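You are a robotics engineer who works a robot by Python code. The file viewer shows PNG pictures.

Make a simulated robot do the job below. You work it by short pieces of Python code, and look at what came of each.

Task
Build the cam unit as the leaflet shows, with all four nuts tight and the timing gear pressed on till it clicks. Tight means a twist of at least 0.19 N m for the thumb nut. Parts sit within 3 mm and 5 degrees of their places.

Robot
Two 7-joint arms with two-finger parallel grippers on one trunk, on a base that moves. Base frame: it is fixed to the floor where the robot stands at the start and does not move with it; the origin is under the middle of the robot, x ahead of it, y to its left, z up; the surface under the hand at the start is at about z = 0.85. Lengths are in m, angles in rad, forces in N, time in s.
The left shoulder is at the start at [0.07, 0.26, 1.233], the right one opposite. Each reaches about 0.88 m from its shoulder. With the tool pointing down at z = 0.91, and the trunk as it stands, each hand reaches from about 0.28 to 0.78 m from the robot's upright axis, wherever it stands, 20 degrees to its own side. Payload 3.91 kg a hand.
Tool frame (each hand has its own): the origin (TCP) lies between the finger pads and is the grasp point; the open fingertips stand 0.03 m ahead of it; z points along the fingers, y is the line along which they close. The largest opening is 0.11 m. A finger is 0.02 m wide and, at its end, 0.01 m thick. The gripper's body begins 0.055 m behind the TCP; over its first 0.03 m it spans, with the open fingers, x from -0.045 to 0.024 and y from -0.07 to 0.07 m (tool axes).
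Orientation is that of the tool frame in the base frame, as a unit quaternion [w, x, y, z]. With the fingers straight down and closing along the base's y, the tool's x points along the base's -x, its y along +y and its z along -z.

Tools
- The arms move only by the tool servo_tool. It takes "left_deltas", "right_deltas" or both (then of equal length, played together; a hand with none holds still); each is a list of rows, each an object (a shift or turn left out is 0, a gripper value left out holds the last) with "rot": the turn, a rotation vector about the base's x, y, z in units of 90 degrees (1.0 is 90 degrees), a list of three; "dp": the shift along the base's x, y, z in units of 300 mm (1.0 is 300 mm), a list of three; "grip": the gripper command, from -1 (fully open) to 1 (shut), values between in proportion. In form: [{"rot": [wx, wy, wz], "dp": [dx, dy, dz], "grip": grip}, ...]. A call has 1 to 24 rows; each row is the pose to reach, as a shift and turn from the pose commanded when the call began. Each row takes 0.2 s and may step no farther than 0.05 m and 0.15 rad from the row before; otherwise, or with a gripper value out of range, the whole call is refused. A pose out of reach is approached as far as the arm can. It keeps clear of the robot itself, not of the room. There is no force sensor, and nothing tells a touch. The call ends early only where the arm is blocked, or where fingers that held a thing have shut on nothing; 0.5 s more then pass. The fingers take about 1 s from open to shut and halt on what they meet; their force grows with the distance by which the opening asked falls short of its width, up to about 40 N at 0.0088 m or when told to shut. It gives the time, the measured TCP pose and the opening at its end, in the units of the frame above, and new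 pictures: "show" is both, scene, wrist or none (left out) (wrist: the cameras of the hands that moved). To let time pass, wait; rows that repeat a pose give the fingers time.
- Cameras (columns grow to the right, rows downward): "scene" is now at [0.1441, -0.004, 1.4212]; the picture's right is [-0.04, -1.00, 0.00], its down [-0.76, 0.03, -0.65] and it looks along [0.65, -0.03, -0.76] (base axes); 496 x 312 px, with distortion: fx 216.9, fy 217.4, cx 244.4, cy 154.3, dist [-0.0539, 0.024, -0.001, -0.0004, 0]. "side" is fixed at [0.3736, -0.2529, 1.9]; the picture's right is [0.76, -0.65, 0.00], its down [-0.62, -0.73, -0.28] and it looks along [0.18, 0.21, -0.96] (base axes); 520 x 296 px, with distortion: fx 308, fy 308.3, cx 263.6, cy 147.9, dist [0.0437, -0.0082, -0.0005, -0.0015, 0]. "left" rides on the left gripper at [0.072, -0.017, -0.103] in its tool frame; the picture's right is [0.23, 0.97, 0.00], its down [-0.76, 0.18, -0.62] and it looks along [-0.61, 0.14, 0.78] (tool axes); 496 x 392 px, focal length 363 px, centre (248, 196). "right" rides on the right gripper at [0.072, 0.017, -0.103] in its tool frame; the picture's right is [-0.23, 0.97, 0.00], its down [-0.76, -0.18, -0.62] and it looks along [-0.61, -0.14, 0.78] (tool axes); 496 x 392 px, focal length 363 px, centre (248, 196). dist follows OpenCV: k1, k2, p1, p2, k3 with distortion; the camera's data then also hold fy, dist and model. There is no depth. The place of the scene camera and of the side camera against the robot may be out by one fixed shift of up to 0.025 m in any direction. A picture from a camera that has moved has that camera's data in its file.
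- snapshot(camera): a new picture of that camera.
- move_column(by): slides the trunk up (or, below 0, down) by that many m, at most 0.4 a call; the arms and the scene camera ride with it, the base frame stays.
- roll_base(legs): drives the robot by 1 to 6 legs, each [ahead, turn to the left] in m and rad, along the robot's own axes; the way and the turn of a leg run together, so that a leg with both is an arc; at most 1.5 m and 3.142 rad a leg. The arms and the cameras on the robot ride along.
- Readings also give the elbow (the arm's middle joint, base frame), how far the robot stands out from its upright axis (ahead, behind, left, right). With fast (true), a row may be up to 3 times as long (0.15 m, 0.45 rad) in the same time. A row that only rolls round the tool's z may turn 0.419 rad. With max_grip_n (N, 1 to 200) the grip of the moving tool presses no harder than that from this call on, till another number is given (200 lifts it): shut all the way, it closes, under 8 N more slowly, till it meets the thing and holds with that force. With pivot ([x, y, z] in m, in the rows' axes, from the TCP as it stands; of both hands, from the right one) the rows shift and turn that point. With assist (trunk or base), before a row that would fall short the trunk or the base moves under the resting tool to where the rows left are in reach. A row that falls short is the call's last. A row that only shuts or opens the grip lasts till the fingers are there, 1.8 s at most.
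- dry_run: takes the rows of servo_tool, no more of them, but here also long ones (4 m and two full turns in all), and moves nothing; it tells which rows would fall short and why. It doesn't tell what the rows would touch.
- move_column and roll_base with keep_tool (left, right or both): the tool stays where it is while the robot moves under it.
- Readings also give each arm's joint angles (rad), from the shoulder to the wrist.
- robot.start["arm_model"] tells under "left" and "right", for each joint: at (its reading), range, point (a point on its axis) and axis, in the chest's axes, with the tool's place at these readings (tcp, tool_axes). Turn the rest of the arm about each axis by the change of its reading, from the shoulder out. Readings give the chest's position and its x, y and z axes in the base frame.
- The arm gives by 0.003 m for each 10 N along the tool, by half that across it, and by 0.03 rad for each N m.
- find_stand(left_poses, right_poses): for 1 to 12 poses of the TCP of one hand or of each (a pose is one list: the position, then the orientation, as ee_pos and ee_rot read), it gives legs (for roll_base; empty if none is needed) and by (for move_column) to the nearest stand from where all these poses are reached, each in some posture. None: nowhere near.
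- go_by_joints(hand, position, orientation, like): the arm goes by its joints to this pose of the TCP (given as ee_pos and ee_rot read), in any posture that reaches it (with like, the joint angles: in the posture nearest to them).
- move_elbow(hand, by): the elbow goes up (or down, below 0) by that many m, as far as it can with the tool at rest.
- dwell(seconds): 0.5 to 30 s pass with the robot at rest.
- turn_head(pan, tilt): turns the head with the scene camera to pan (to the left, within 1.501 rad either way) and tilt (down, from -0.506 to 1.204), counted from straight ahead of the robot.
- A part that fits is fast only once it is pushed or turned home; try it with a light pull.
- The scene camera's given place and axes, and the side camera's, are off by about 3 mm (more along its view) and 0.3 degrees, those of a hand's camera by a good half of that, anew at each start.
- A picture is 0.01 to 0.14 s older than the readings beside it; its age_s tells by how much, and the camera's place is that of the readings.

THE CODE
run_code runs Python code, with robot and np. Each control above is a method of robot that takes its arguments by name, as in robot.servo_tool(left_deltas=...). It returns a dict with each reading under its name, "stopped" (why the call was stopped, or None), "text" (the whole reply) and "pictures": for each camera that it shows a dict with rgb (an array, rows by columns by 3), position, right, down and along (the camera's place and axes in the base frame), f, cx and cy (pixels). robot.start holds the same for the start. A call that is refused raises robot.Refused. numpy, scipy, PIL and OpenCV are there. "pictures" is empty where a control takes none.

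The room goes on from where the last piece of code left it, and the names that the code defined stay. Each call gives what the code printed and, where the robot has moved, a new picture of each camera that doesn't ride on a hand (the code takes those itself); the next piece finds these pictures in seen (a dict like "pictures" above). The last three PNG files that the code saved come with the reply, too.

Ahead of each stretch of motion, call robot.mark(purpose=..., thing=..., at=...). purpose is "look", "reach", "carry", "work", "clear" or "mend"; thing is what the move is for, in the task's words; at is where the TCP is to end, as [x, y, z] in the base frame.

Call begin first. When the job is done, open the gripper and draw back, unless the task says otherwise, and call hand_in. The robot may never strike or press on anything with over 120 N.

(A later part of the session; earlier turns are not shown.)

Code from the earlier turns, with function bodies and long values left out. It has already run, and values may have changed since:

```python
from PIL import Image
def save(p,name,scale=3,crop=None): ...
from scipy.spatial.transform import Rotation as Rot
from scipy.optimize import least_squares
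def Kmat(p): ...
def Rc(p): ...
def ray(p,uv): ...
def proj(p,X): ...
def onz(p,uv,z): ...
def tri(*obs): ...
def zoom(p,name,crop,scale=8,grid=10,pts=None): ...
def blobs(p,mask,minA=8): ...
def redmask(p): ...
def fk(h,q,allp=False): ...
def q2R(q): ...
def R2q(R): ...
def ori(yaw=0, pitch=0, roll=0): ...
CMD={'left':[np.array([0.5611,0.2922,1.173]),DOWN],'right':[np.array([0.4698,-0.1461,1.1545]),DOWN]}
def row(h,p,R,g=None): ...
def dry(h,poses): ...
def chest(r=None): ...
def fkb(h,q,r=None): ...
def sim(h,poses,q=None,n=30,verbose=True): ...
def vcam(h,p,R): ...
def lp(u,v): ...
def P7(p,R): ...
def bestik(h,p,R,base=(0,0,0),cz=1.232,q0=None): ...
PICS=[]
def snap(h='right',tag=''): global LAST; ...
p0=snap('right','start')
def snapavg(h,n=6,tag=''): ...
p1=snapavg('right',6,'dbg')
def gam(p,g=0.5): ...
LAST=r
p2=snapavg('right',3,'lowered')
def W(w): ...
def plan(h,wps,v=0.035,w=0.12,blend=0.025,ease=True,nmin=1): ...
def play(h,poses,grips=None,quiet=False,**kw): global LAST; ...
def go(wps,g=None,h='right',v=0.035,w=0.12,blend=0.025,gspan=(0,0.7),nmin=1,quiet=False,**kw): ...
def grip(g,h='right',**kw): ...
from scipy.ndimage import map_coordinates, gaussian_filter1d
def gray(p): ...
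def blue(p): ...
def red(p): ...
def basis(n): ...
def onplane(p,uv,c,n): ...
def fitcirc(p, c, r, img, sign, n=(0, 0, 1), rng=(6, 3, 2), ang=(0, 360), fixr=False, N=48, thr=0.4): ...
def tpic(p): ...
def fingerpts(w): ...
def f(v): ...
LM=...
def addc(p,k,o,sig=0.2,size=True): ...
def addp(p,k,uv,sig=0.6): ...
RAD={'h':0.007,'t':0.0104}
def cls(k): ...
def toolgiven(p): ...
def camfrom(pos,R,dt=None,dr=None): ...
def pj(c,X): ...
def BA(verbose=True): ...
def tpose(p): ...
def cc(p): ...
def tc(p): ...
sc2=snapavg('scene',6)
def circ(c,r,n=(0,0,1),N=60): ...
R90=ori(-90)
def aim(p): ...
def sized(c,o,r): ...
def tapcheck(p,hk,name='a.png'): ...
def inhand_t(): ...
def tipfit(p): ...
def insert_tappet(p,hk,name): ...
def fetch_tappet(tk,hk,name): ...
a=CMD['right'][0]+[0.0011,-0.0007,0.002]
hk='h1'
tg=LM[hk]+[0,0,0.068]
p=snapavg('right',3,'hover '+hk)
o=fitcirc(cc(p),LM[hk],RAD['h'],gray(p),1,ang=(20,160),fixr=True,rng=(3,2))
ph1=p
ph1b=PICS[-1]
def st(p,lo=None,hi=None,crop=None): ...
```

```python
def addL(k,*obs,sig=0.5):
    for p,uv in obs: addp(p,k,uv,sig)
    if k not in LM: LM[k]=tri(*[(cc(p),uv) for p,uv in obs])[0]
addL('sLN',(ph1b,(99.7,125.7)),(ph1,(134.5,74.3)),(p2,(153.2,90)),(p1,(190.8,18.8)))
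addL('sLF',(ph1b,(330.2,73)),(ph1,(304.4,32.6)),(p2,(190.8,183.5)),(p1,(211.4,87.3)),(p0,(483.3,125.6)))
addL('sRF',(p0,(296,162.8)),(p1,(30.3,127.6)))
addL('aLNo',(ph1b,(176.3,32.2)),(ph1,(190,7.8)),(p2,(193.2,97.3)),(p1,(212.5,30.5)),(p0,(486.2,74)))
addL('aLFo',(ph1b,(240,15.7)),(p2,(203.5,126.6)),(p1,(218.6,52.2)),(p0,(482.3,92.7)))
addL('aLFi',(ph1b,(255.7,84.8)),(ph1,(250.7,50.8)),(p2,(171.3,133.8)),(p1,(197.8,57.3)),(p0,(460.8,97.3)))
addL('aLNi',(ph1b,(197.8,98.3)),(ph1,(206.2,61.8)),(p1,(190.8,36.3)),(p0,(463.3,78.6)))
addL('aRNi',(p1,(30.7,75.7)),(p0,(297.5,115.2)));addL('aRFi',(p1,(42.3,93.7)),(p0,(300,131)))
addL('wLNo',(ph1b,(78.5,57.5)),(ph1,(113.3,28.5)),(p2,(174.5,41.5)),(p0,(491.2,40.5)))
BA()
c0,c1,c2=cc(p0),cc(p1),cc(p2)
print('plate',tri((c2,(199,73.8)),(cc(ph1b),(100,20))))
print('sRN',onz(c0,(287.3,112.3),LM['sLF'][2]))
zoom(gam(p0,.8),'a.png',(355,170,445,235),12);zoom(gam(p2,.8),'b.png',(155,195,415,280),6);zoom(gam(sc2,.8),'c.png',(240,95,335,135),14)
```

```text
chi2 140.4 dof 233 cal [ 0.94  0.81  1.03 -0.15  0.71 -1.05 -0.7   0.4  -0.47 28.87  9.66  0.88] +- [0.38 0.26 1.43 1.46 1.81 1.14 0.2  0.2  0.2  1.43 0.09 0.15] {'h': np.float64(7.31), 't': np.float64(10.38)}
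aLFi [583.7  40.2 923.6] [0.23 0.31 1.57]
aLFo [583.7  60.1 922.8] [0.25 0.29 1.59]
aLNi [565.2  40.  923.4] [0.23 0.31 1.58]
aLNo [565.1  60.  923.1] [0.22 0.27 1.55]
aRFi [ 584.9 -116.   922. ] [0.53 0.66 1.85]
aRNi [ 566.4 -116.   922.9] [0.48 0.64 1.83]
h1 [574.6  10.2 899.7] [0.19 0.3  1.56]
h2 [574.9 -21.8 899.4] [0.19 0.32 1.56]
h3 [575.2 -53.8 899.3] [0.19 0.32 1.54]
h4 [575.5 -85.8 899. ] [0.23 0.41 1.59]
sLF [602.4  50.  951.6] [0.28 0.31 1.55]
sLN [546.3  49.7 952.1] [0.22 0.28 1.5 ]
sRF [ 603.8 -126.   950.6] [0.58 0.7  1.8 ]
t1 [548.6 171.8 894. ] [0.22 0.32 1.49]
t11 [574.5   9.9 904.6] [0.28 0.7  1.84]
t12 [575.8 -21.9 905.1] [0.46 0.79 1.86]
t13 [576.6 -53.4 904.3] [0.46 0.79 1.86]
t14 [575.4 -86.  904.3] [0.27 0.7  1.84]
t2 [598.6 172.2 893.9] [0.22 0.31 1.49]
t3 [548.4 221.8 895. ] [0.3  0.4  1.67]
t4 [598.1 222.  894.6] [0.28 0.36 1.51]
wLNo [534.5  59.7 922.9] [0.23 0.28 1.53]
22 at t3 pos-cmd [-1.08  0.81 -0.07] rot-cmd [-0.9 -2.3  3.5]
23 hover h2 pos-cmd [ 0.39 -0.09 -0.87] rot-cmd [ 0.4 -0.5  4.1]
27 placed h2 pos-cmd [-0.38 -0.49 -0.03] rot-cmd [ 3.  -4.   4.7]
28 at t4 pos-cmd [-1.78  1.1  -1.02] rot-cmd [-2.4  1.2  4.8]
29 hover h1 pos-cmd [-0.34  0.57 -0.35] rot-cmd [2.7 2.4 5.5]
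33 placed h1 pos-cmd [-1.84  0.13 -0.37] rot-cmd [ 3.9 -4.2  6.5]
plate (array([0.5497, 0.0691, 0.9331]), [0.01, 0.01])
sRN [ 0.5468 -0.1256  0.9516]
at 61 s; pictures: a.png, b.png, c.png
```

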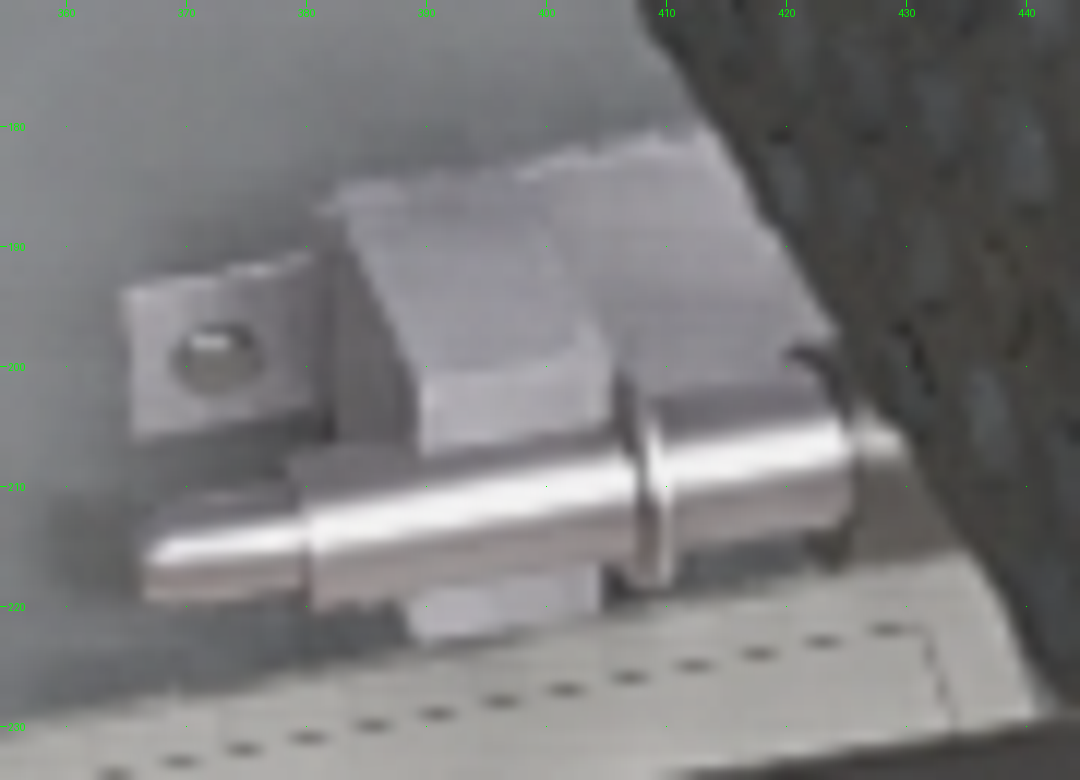

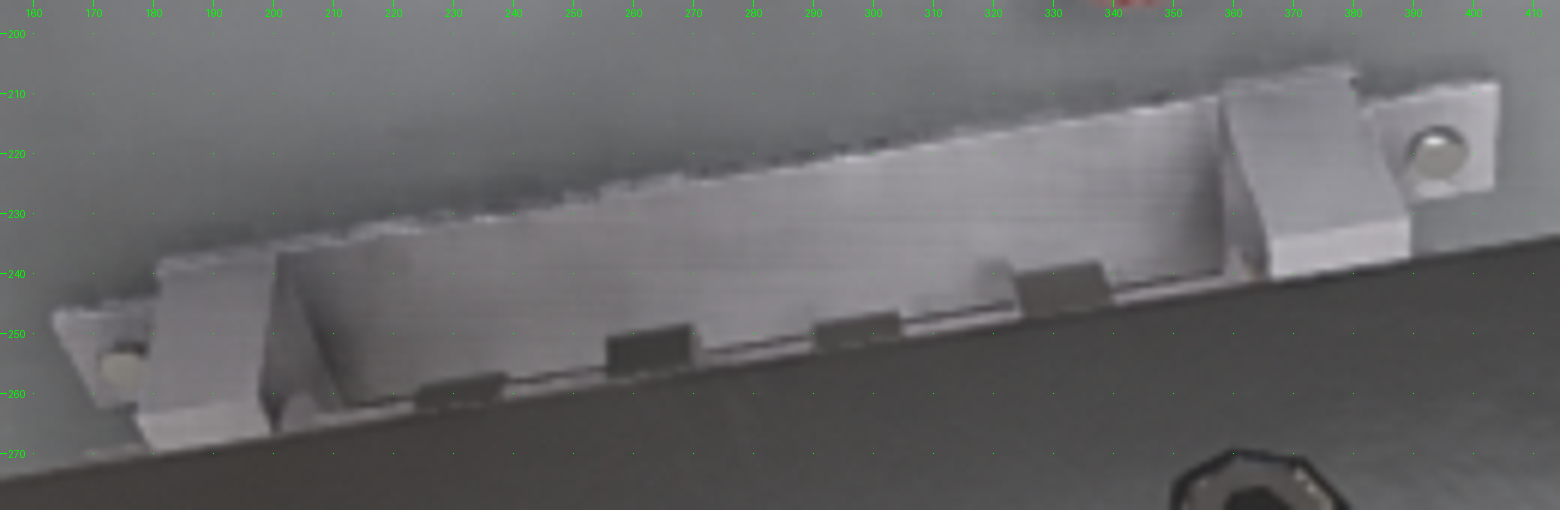

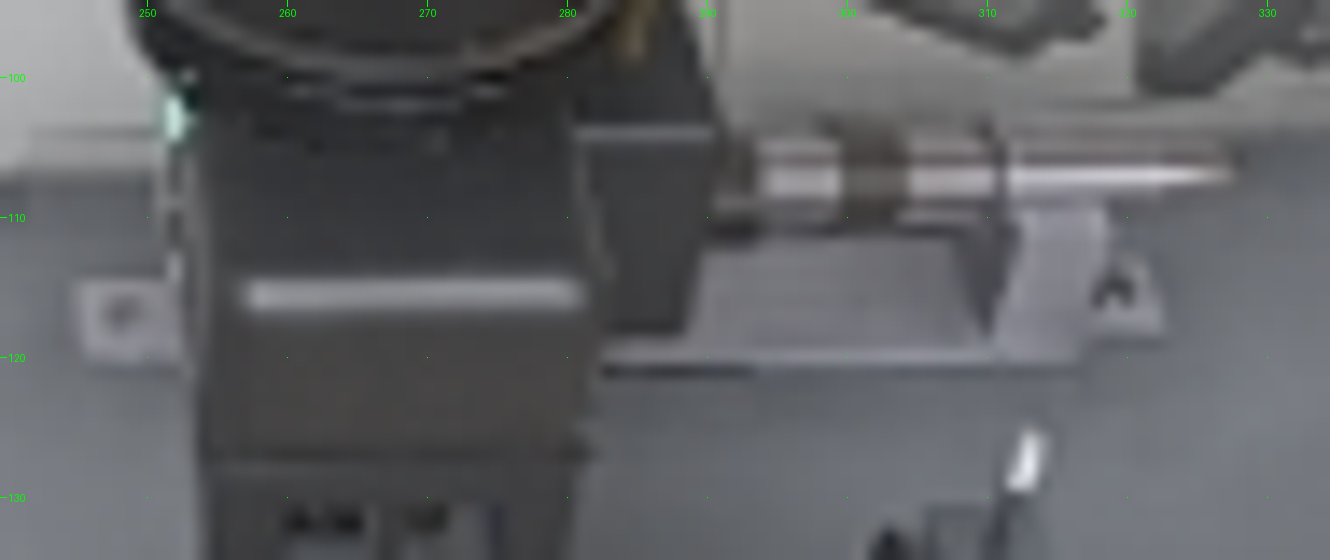

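```python
print('boltR',tri((c0,(372.5,199.4)),(c1,(191.8,177.8)),(c2,(175,255.5))))
print('boltL',tri((c1,(360,145.7)),(c2,(394,220))))
print('postR top outer near',tri((c0,(389.3,200.8)),(c1,(195.3,179.3)),(c2,(177,263.8))))
print('postL top inner near',tri((c1,(336.3,150.5)),(c2,(365.5,234))))
print('postL top outer near',tri((c1,(354,147.7)),(c2,(389.2,230.5))))
print('collarR',tri((c0,(408,209.5)),(c1,(214.5,187.5))))
print('nose',tri((c0,(366.5,215.5)),(c1,(176.5,194.5))))
for z in (0.89,0.895):
  print([onz(c1,uv,z).round(4).tolist() for uv in [(176.5,194.5),(187.5,192.5),(214.5,187.5),(236.5,184),(261,180),(287,175),(313,169),(336,166),(360.5,161.5)]])
```

```text
boltR (array([ 0.7543, -0.0287,  0.8562]), [0.16, 0.13, 0.23])
boltL (array([0.7524, 0.1952, 0.8561]), [0.04, 0.04])
postR top outer near (array([ 0.7361, -0.0148,  0.8861]), [0.96, 1.26, 0.61])
postL top inner near (array([0.7323, 0.1606, 0.8877]), [0.12, 0.12])
postL top outer near (array([0.7339, 0.1814, 0.8863]), [0.18, 0.18])
collarR (array([0.7497, 0.0073, 0.8933]), [0.34, 0.34])
nose (array([ 0.7538, -0.0451,  0.8876]), [0.63, 0.63])
[[0.7528, -0.0445, 0.89], [0.7527, -0.0296, 0.89], [0.7525, 0.0063, 0.89], [0.7531, 0.0347, 0.89], [0.7537, 0.066, 0.89], [0.7531, 0.0987, 0.89], [0.7511, 0.131, 0.89], [0.7527, 0.1586, 0.89], [0.7525, 0.1877, 0.89]]
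[[0.7492, -0.0424, 0.895], [0.7491, -0.0278, 0.895], [0.7489, 0.0076, 0.895], [0.7495, 0.0357, 0.895], [0.75, 0.0665, 0.895], [0.7495, 0.0988, 0.895], [0.7475, 0.1306, 0.895], [0.7491, 0.1579, 0.895], [0.7489, 0.1866, 0.895]]
at 61 s; pictures: none, as the robot has not moved
```

```python
RS=ori(-89.5)
a=CMD['right'][0]
wps=[([a[0],a[1],1.0],R90),([0.70,0.06,1.0],RS),([0.7540,0.075,0.985],RS),([0.7540,0.075,0.955],RS)]
print(dry('right',wps+[([0.754,0.07,0.91],RS),([0.754,0.07,1.01],RS)]))
robot.mark(purpose='reach',thing='camshaft',at=[0.7533,0.075,0.91])
go(wps,g=W(0.05),v=0.03,blend=0.03,gspan=(0.3,0.8))
ps1=snapavg('right',3,'hover shaft');save(ps1,'r.png',2);zoom(gam(ps1,.7),'a.png',(170,0,330,260),5)
```

```text
every row is in reach
t 63.6 cmd [0.754 0.075 0.955] err mm [ 0.6  0.9 -0.3] mrad [-1. -1.  3.] w 0.0512 q [2.039, 0.03, -2.379, 1.002, -1.136, 0.806, -2.183] elb [0.5133, -0.0181, 1.2452] cz 1.0939
at 64 s; pictures: scene, side, r.png, a.png
```

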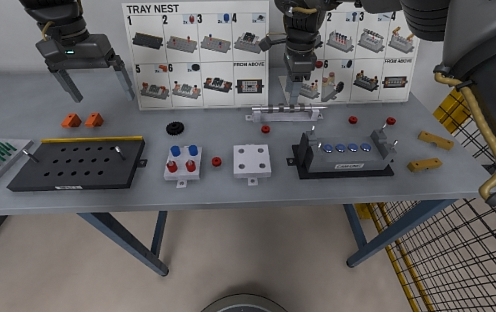

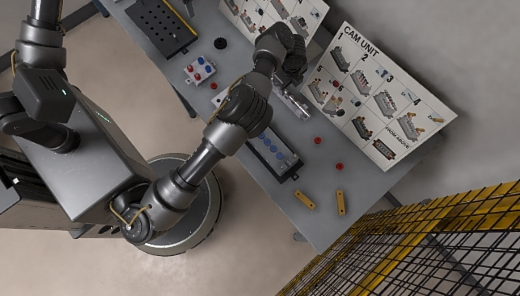

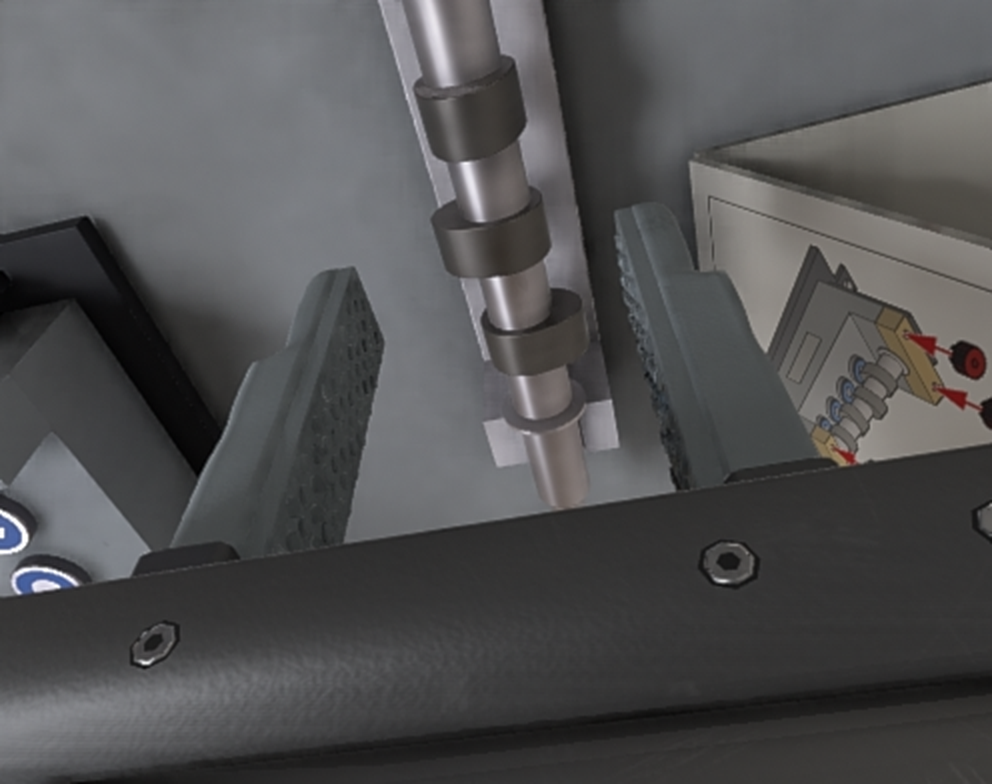

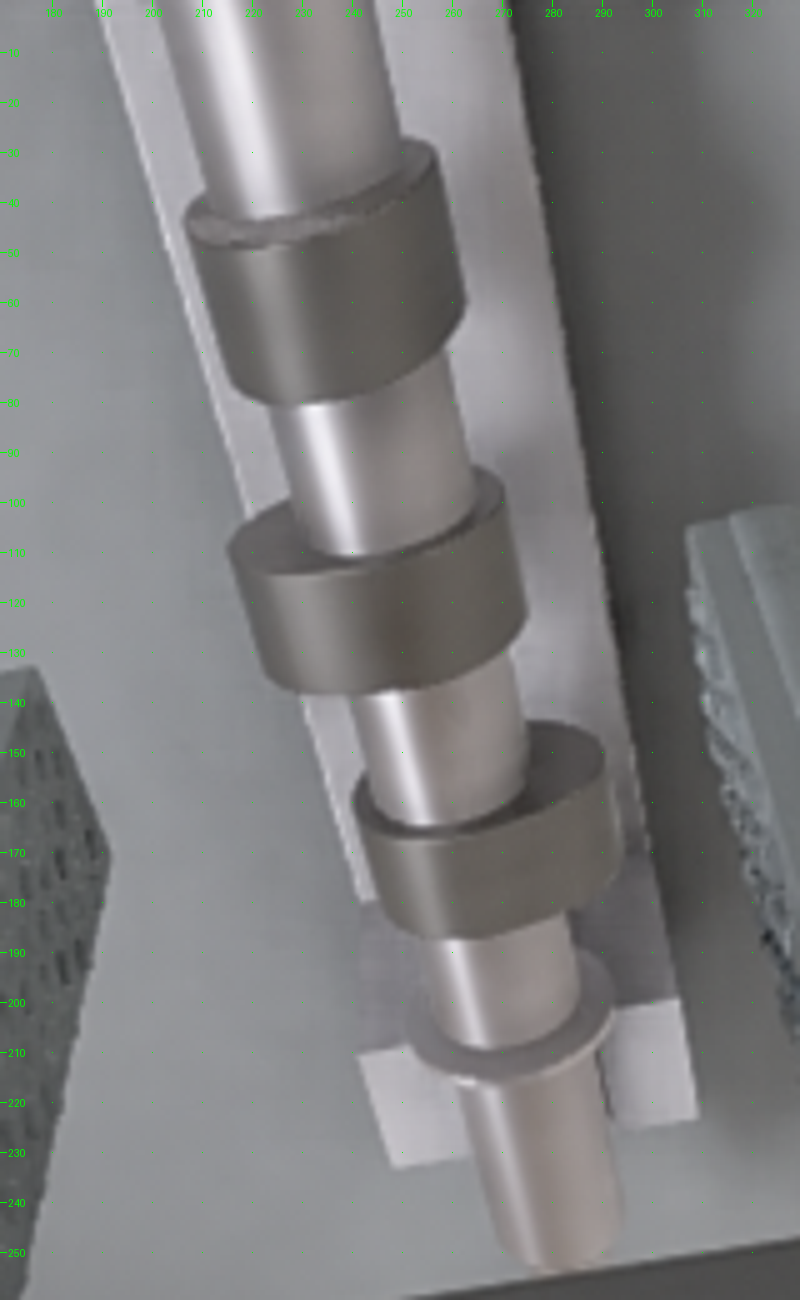

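```python
def shaftpts(c,d,cam,r=0.009):
    d=np.array(d,float);d/=np.linalg.norm(d);c=np.array(c);P=[]
    v=cam['position']-c;v=v-d*(v@d);D=np.linalg.norm(v);v/=D;u=np.cross(d,v)
    for s in np.arange(-0.112,0.105,0.002):
        for sg in(-1,1): P.append(c+d*s+r*(v*r/D+sg*u*np.sqrt(1-(r/D)**2)))
    P=[np.array(P)]
    for s,rr in ((0.023,0.012),(0.009,0.012),(-0.009,r),(-0.041,r),(0.055,.012),(-0.075,0.012),(0.075,0.012),(-0.112,r),(0.105,r),(-0.127,0.006)): P.append(circ(c+d*s,rr,d,50))
    return np.vstack(P)
cs=cc(ps1)
print('post corners',tri((cs,(248,233)),(c1,(195.3,179.3)),(c2,(177,263.8)),(c0,(389.3,200.8))),[onz(cs,u,0.8865) for u in ((248,233),(241,210.5),(305,199),(309,223))])
SC=np.array([0.7533,0.0828,0.888]);SD=np.array([-0.0085,1,0])
zoom(gam(ps1,.7),'a.png',(170,0,330,260),5,pts=proj(cs,shaftpts(SC,SD,cs)))
zoom(p1,'b.png',(165,120,380,215),7,pts=proj(c1,shaftpts(SC,SD,c1)))
```

```text
post corners (array([ 0.7356, -0.0146,  0.8864]), [0.45, 1.44, 0.55, 0.79]) [array([ 0.7353, -0.0142,  0.8865]), array([0.7352, 0.0057, 0.8865]), array([0.775 , 0.0064, 0.8865]), array([ 0.7752, -0.0139,  0.8865])]
at 64 s; pictures: a.png, b.png
```

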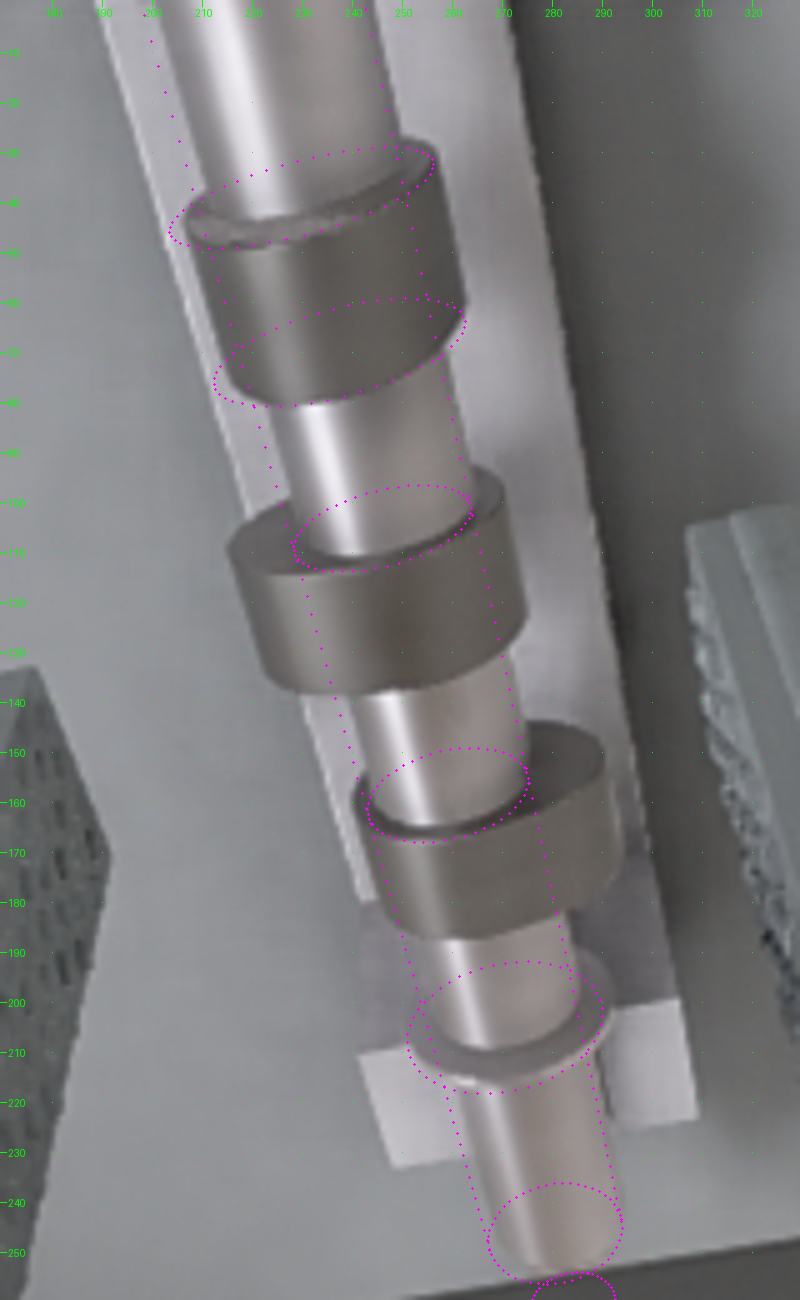

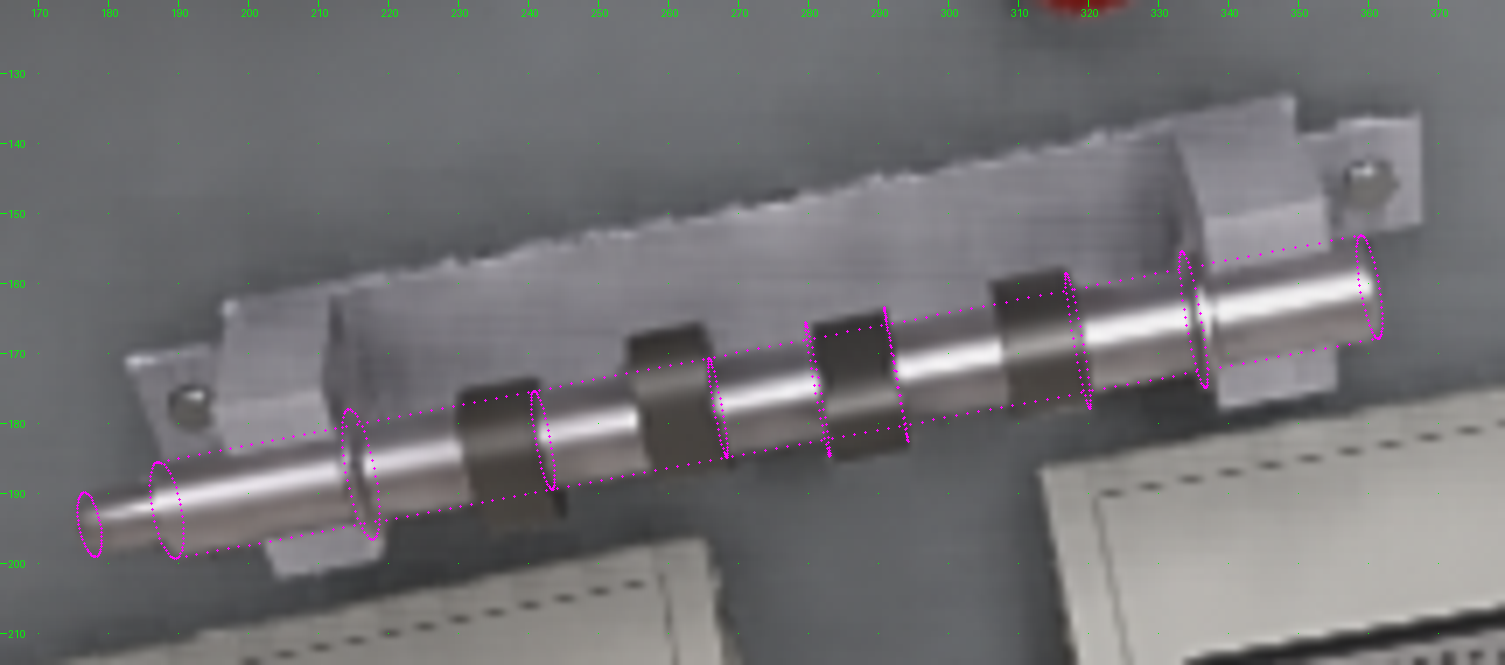

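```python
SC=np.array([0.7542,0.0833,0.8865])
tg=SC+[-0.0001,0.0155,0.019]
robot.mark(purpose='reach',thing='camshaft',at=tg.tolist())
go([(aim(tg+[0,0,0.025]),RS),(aim(tg),RS)],g=W(0.038),v=0.018)
ps2=snapavg('right',3,'at shaft');cs=cc(ps2)
zoom(gam(ps2,.7),'a.png',(150,0,350,265),5,pts=proj(cs,shaftpts(SC,SD,cs,0.0087)))
print(tpose(ps2)[0])
```

```text
t 65.0 cmd [0.7548 0.0984 0.906 ] err mm [0.2 0.3 0.4] mrad [-1.  1.  4.] w 0.0379 q [1.95, 0.0, -2.353, 0.991, -1.093, 0.731, -2.124] elb [0.5233, -0.0022, 1.211] cz 1.0939
[0.7541 0.0988 0.906 ]
at 65 s; pictures: scene, side, a.png
```

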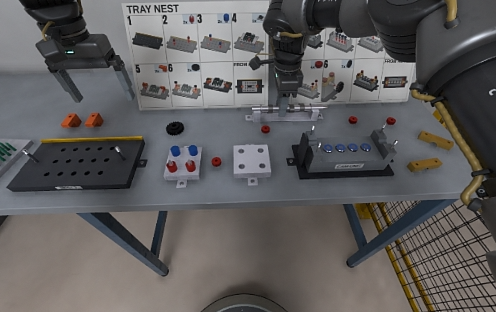

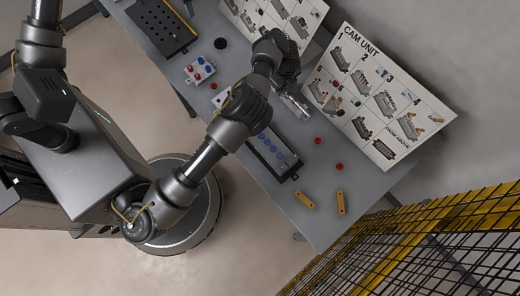

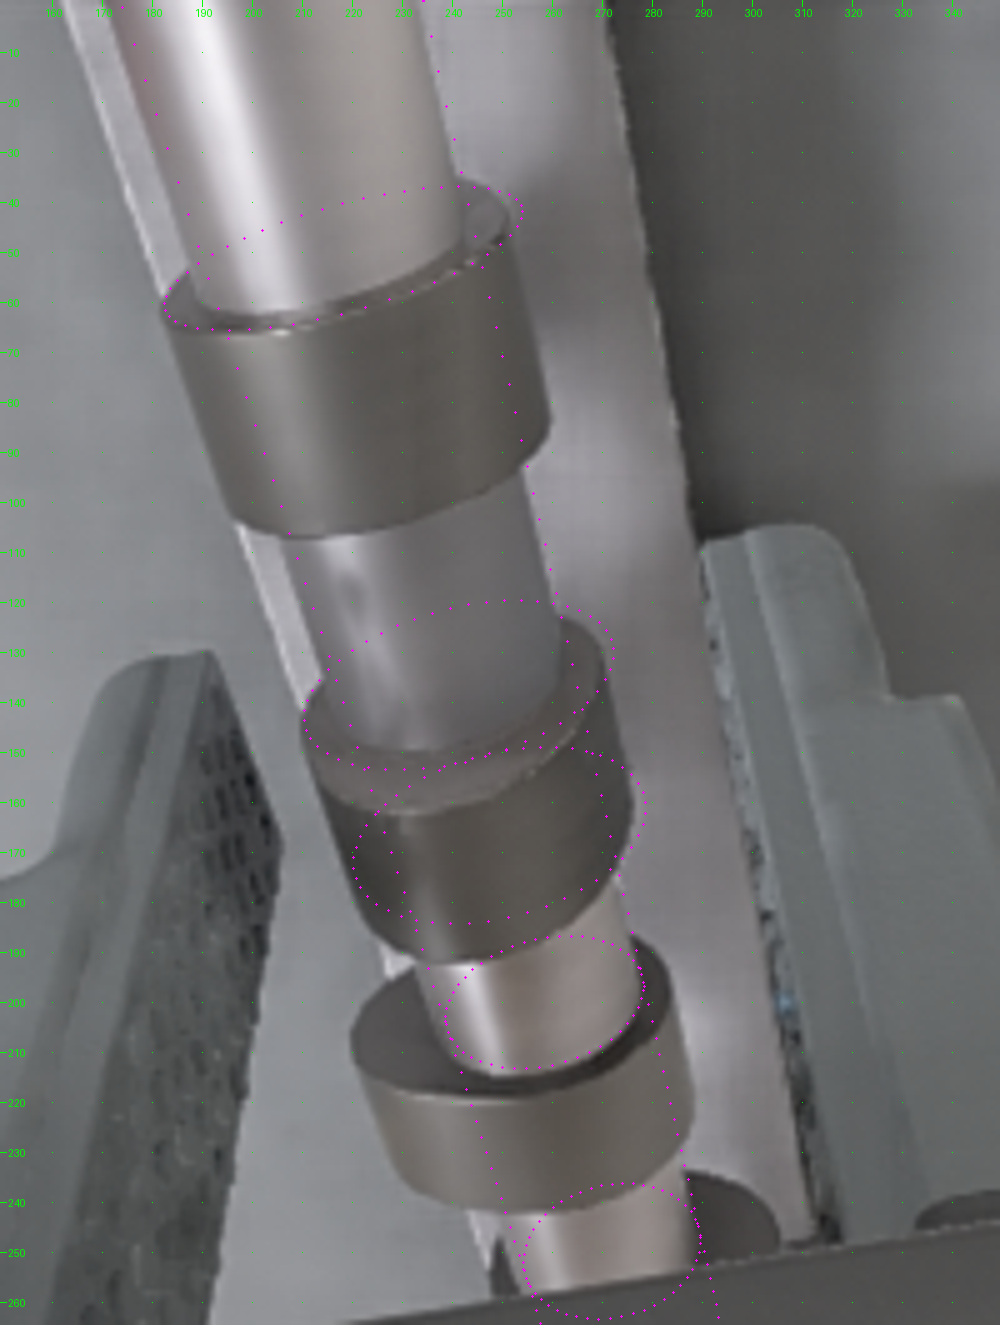

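```python
a=CMD['right'][0]+[-0.0005,0,0]
play('right',[(a,RS),(a,RS)],[W(0.032),1],max_grip_n=200)
ps3=snapavg('right',3,'shaft gripped')
assert 0.016<LAST['right_width']<0.027
HC=(LM['h1']+LM['h2']+LM['h3']+LM['h4'])/4;HC[2]=0.923
tg=HC+[-0.0001,0.0155,0.0195]
robot.mark(purpose='carry',thing='camshaft',at=tg.tolist())
go([(a+[0,0,0.012],RS),(a+[0,0,0.04],RS),(a+[-0.05,-0.04,0.095],RS)],v=0.02,blend=0.02)
ps4=snapavg('right',3,'shaft lifted')
A=zoom(gam(ps3,.7),None,(150,0,350,265),4);B=zoom(gam(ps4,.7),None,(150,0,350,265),4)
def cat(ims,name):
    I=Image.new('RGB',(sum(i.width for i in ims),max(i.height for i in ims)));x=0
    for i in ims: I.paste(i,(x,0));x+=i.width
    I.save(name)
cat([A,B],'a.png')
```

```text
t 66.6 cmd [0.7543 0.0984 0.906 ] err mm [0.2 0.1 0.1] mrad [-3.  3.  5.] w 0.023 q [1.95, 0.002, -2.351, 0.993, -1.093, 0.731, -2.124] elb [0.5245, -0.0013, 1.2128] cz 1.0939
t 69.1 cmd [0.7043 0.0584 1.001 ] err mm [0.4 0.  0. ] mrad [3. 6. 3.] w 0.023 q [2.168, 0.185, -2.224, 1.292, -1.236, 0.705, -2.112] elb [0.4873, -0.0704, 1.291] cz 1.093
at 69 s; pictures: scene, side, a.png
```

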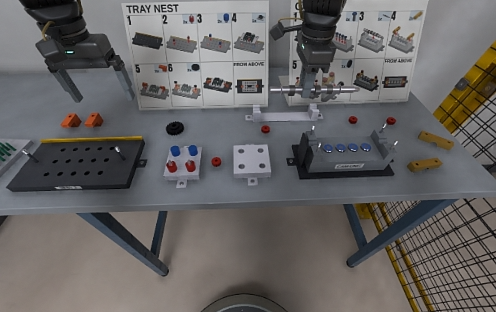

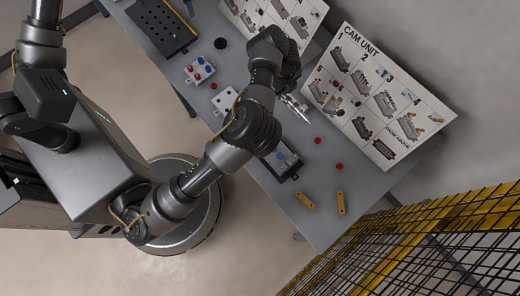

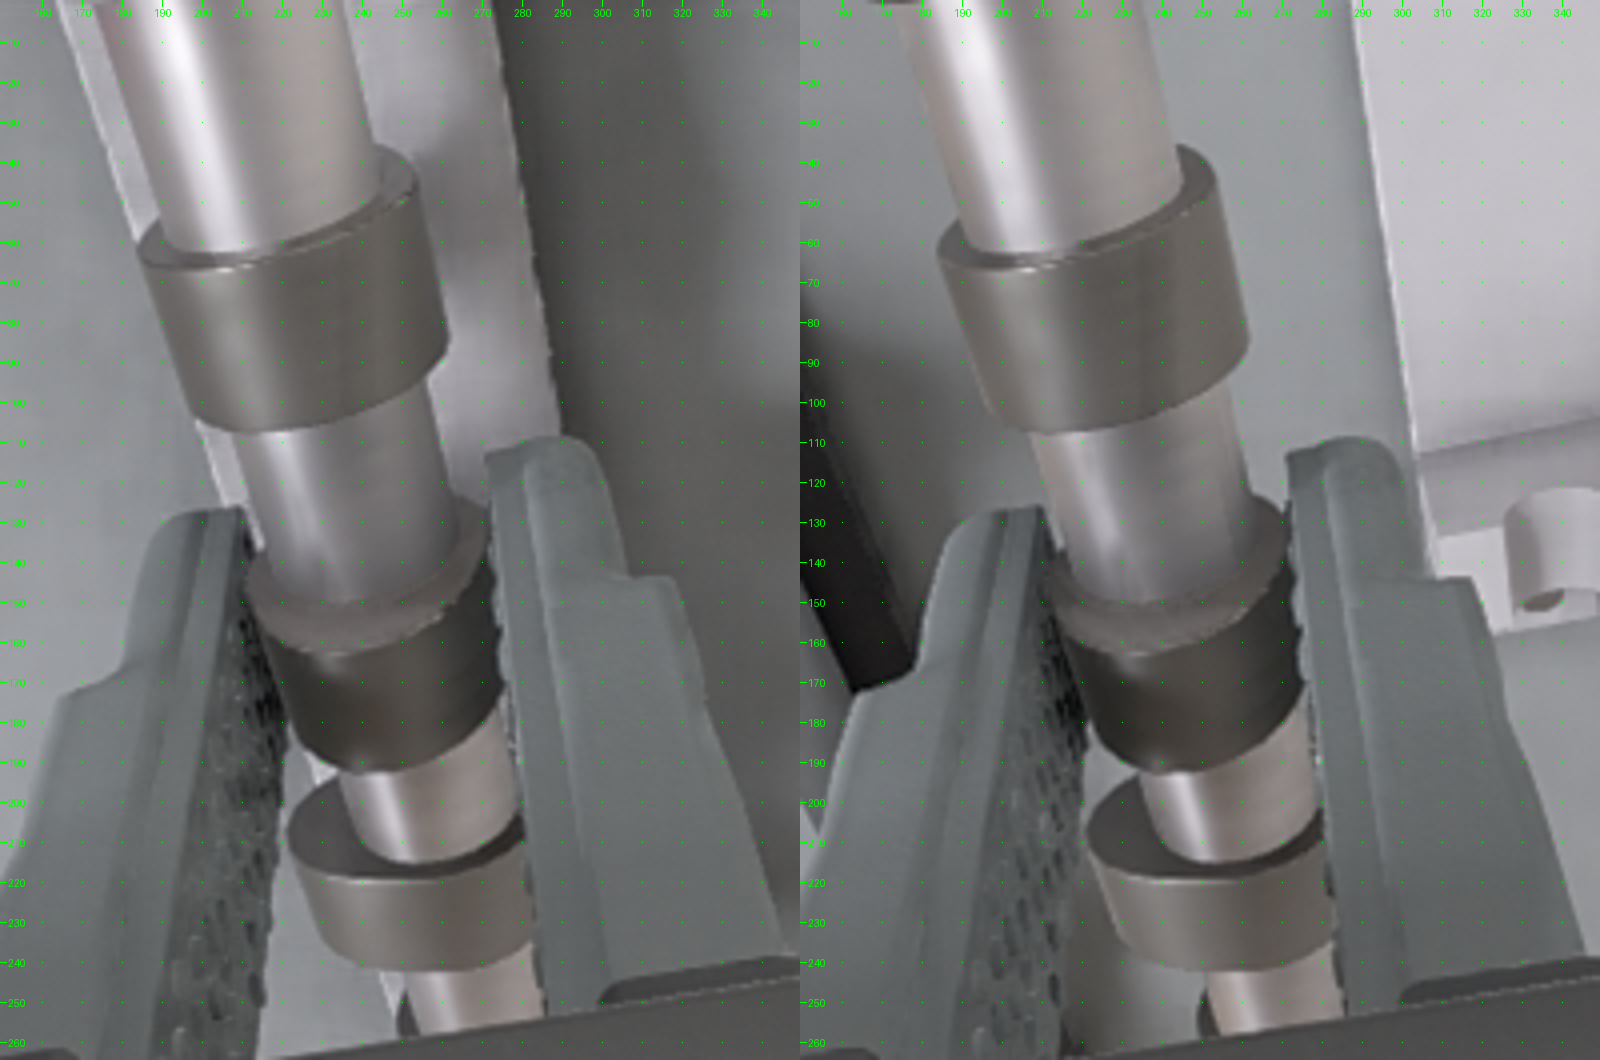

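```python
go([(aim([0.60,-0.015,1.003]),RS),(aim([tg[0],tg[1],1.0]),RS),(aim(tg+[0,0,0.025]),RS)],v=0.022,blend=0.02)
ps5=snapavg('right',3,'shaft hover');save(ps5,'r.png',2)
def pjv(c,X):
    v=(np.atleast_2d(X)-c['position'])@c['M'];return np.array([247.5,195.5])+363.1*v[:,:2]/v[:,2:]
def edgefit(cams,model,x0,prior=None,rng=(4,2,1.5),thr=1.0):
    # model(x,cam)-> (points, tangents); cams carry rgb
    x=np.array(x0,float)
    for R_ in rng:
        data=[]
        for cam in cams:
            P,T=model(x,cam);uv=pjv(cam,P);t=pjv(cam,P+1e-4*T)-uv;n=np.c_[t[:,1],-t[:,0]];n/=np.linalg.norm(n,axis=1)[:,None]
            s=np.arange(-R_-1,R_+1.01,0.1);q=uv[:,None,:]+s[None,:,None]*n[:,None,:];img=cam['rgb'].astype(float)
            if img.ndim==2: img=img[...,None]
            g=np.sqrt(sum(gaussian_filter1d(map_coordinates(img[...,c],[q[...,1],q[...,0]],order=1,mode='nearest'),6,order=1,axis=1)**2 for c in range(img.shape[2])))*10
            k=np.argmax(g[:,10:-10],1)+10;I=np.arange(len(k));ok=(g[I,k]>thr)&(k>10)&(k<len(s)-11)&(uv.min(1)>1)&(uv[:,0]<494)
            data.append((cam,q[I,k],n,ok))
        def f(x):
            r=[((pjv(cam,model(x,cam)[0])-E)*n).sum(1)[ok] for cam,E,n,ok in data]
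            return np.concatenate(r+([np.atleast_1d(prior(x))*0.3] if prior else []))
        s_=least_squares(f,x,loss='cauchy',f_scale=0.4);x=s_.x
    print('edgefit n',len(s_.fun),'med',np.median(np.abs(s_.fun)).round(2),'x',x.round(2))
    return x
def arc(c,r,a,b,t0,t1,N=16):
    th=np.radians(np.linspace(t0,t1,N));return np.array(c)+r*(np.outer(np.cos(th),a)+np.outer(np.sin(th),b)),np.outer(-np.sin(th),a)+np.outer(np.cos(th),b)
def seg(a,b,N=10,m=0.1):
    a=np.array(a,float);b=np.array(b,float);return a+np.outer(np.linspace(m,1-m,N),b-a),np.tile((b-a)/np.linalg.norm(b-a),(N,1))
def sil(c,d,r,cam,s0,s1,N=8,sides=(-1,1)):
    v=cam['position']-c;v=v-d*(v@d);D=np.linalg.norm(v);v=v/D;u=np.cross(d,v)
    return [seg(c+d*s0+r*(v*r/D+sg*u*np.sqrt(1-(r/D)**2)),c+d*s1+r*(v*r/D+sg*u*np.sqrt(1-(r/D)**2)),N) for sg in sides]
def stack(L): return np.vstack([l[0] for l in L]),np.vstack([l[1] for l in L])
def shaftmodel(x,cam):
    c=x[:3]/1000;d=np.array([1,x[3]/1000,x[4]/1000]);d/=np.linalg.norm(d);r=x[5]/1000;rl=x[6]/1000;hw=x[7]/1000
    up=np.array([0,0,-1.]);up=up-d*(up@d);b=np.cross(up,d)
    L=sil(c,d,r,cam,0.058,0.066)+sil(c,d,r,cam,0.027,0.037)+sil(c,d,rl,cam,0.042,0.054)+sil(c,d,rl,cam,0.011,0.02)
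    L+=[arc(c+d*(0.048+hw),rl,up,b,-80,80),arc(c+d*(0.048-hw),rl,up,b,-75,75),arc(c+d*(0.048+hw),r,up,b,-80,80),arc(c+d*(0.016+hw),r,up,b,-80,80),arc(c+d*(-0.016+hw),r,up,b,-80,80)]
    return stack(L)
for q in (ps3,ps5):
    xs=edgefit([tc(q)],shaftmodel,[-15.7,0,19.5,0,0,8.9,11.5,7],prior=lambda x:[x[4]/5,(x[6]-11.5)/0.1],rng=(2.5,1.5,1.2))
zoom(gam(ps5,.7),'a.png',(150,0,350,265),5,pts=pjv(tc(ps5),shaftmodel(xs,tc(ps5))[0]))
```

```text
t 71.8 cmd [ 0.5757 -0.0227  0.968 ] err mm [-0.2 -0.8  0.6] mrad [3. 6. 3.] w 0.023 q [2.248, 0.595, -2.11, 2.0, -1.223, 0.447, -1.81] elb [0.4312, -0.2149, 1.2866] cz 1.093
edgefit n 136 med 0.13 x [-15.53  -0.07  18.75   5.28   0.85   8.98  11.68   6.93]
edgefit n 132 med 0.17 x [-15.62  -0.1   19.     4.79  -1.72   9.05  11.54   6.96]
at 72 s; pictures: scene, side, r.png, a.png
```

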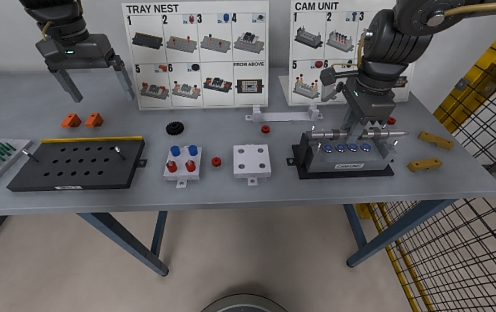

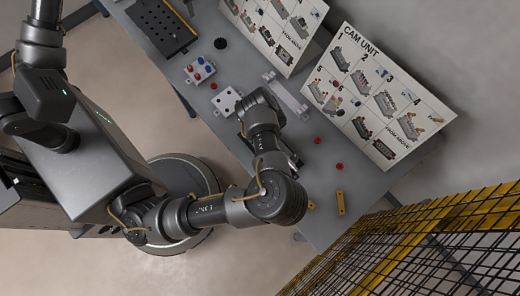

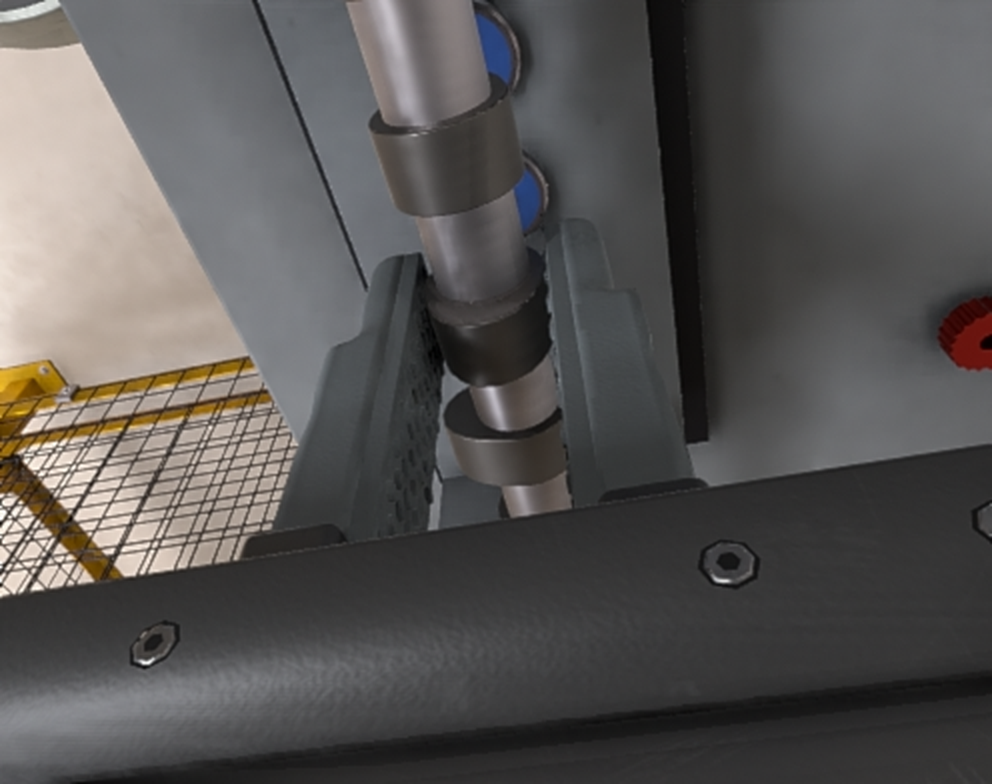

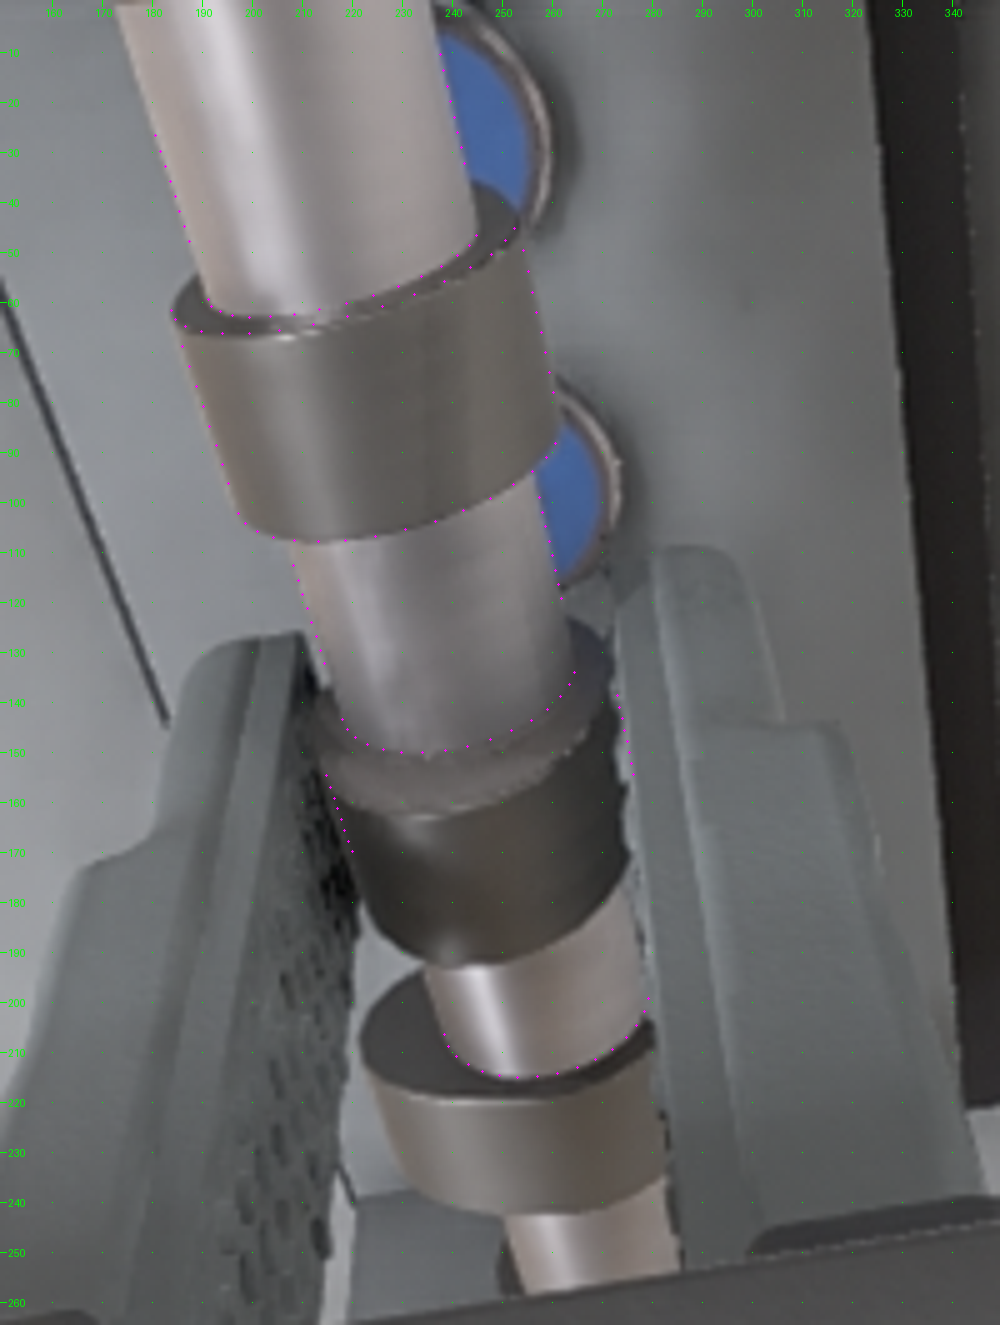

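```python
HR=Rot.from_euler('z',0.0085);HX,HY,HZ=HR.as_matrix().T
def H(x,y,z): return HC+HR.apply(np.array([x,y,z])/1000)
def posefit(p,model,rng=(4,2,1.5),name=None,crop=None,scale=4,sp=0.8):
    pos,R=tpose(p);cam=tc(p)
    def m(x,c):
        Rx=Rot.from_rotvec(x[3:6]/1000)*R;px=pos+x[:3]/1000
        P,T=model(camfrom(px,Rx));return Rx.inv().apply(P-px),Rx.inv().apply(T)
    x=edgefit([cam],m,np.zeros(6),prior=lambda x:np.r_[x[:3]/sp,x[3:]/0.8],rng=rng)
    if name: zoom(gam(p,.7),name,crop,scale,pts=pjv(cam,m(x,cam)[0]))
    return pos+x[:3]/1000,Rot.from_rotvec(x[3:6]/1000)*R
def hm1(cam): return stack([arc(H(0,48,-18.5),RAD['t'],HX,HY,-15,60),arc(H(0,16,-18.5),RAD['t'],HX,HY,-55,45),seg(H(40,55,-23.7),H(40,15,-23.7))])
pos,R=posefit(ps5,hm1,name='a.png',crop=(200,0,360,130),scale=7)
cS=pos+R.apply(xs[:3]/1000);dS=R.apply([1,0.005,-0.0005])
print('shaft centre rel housing',HR.inv().apply(cS-HC)*1000,'dir',HR.inv().apply(dS),(R*RS.inv()).as_rotvec())
sc3=snapavg('scene',6);zoom(gam(sc3,.8),'b.png',(290,110,420,180),11)
```

```text
edgefit n 46 med 0.15 x [-0.94 -0.47 -0.23 -0.18  0.18 -4.74]
shaft centre rel housing [-1.3243 -1.3559 25.8094] dir [0.0049 1.     0.0032] [ 0.0027  0.003  -0.0001]
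at 72 s; pictures: a.png, b.png
```

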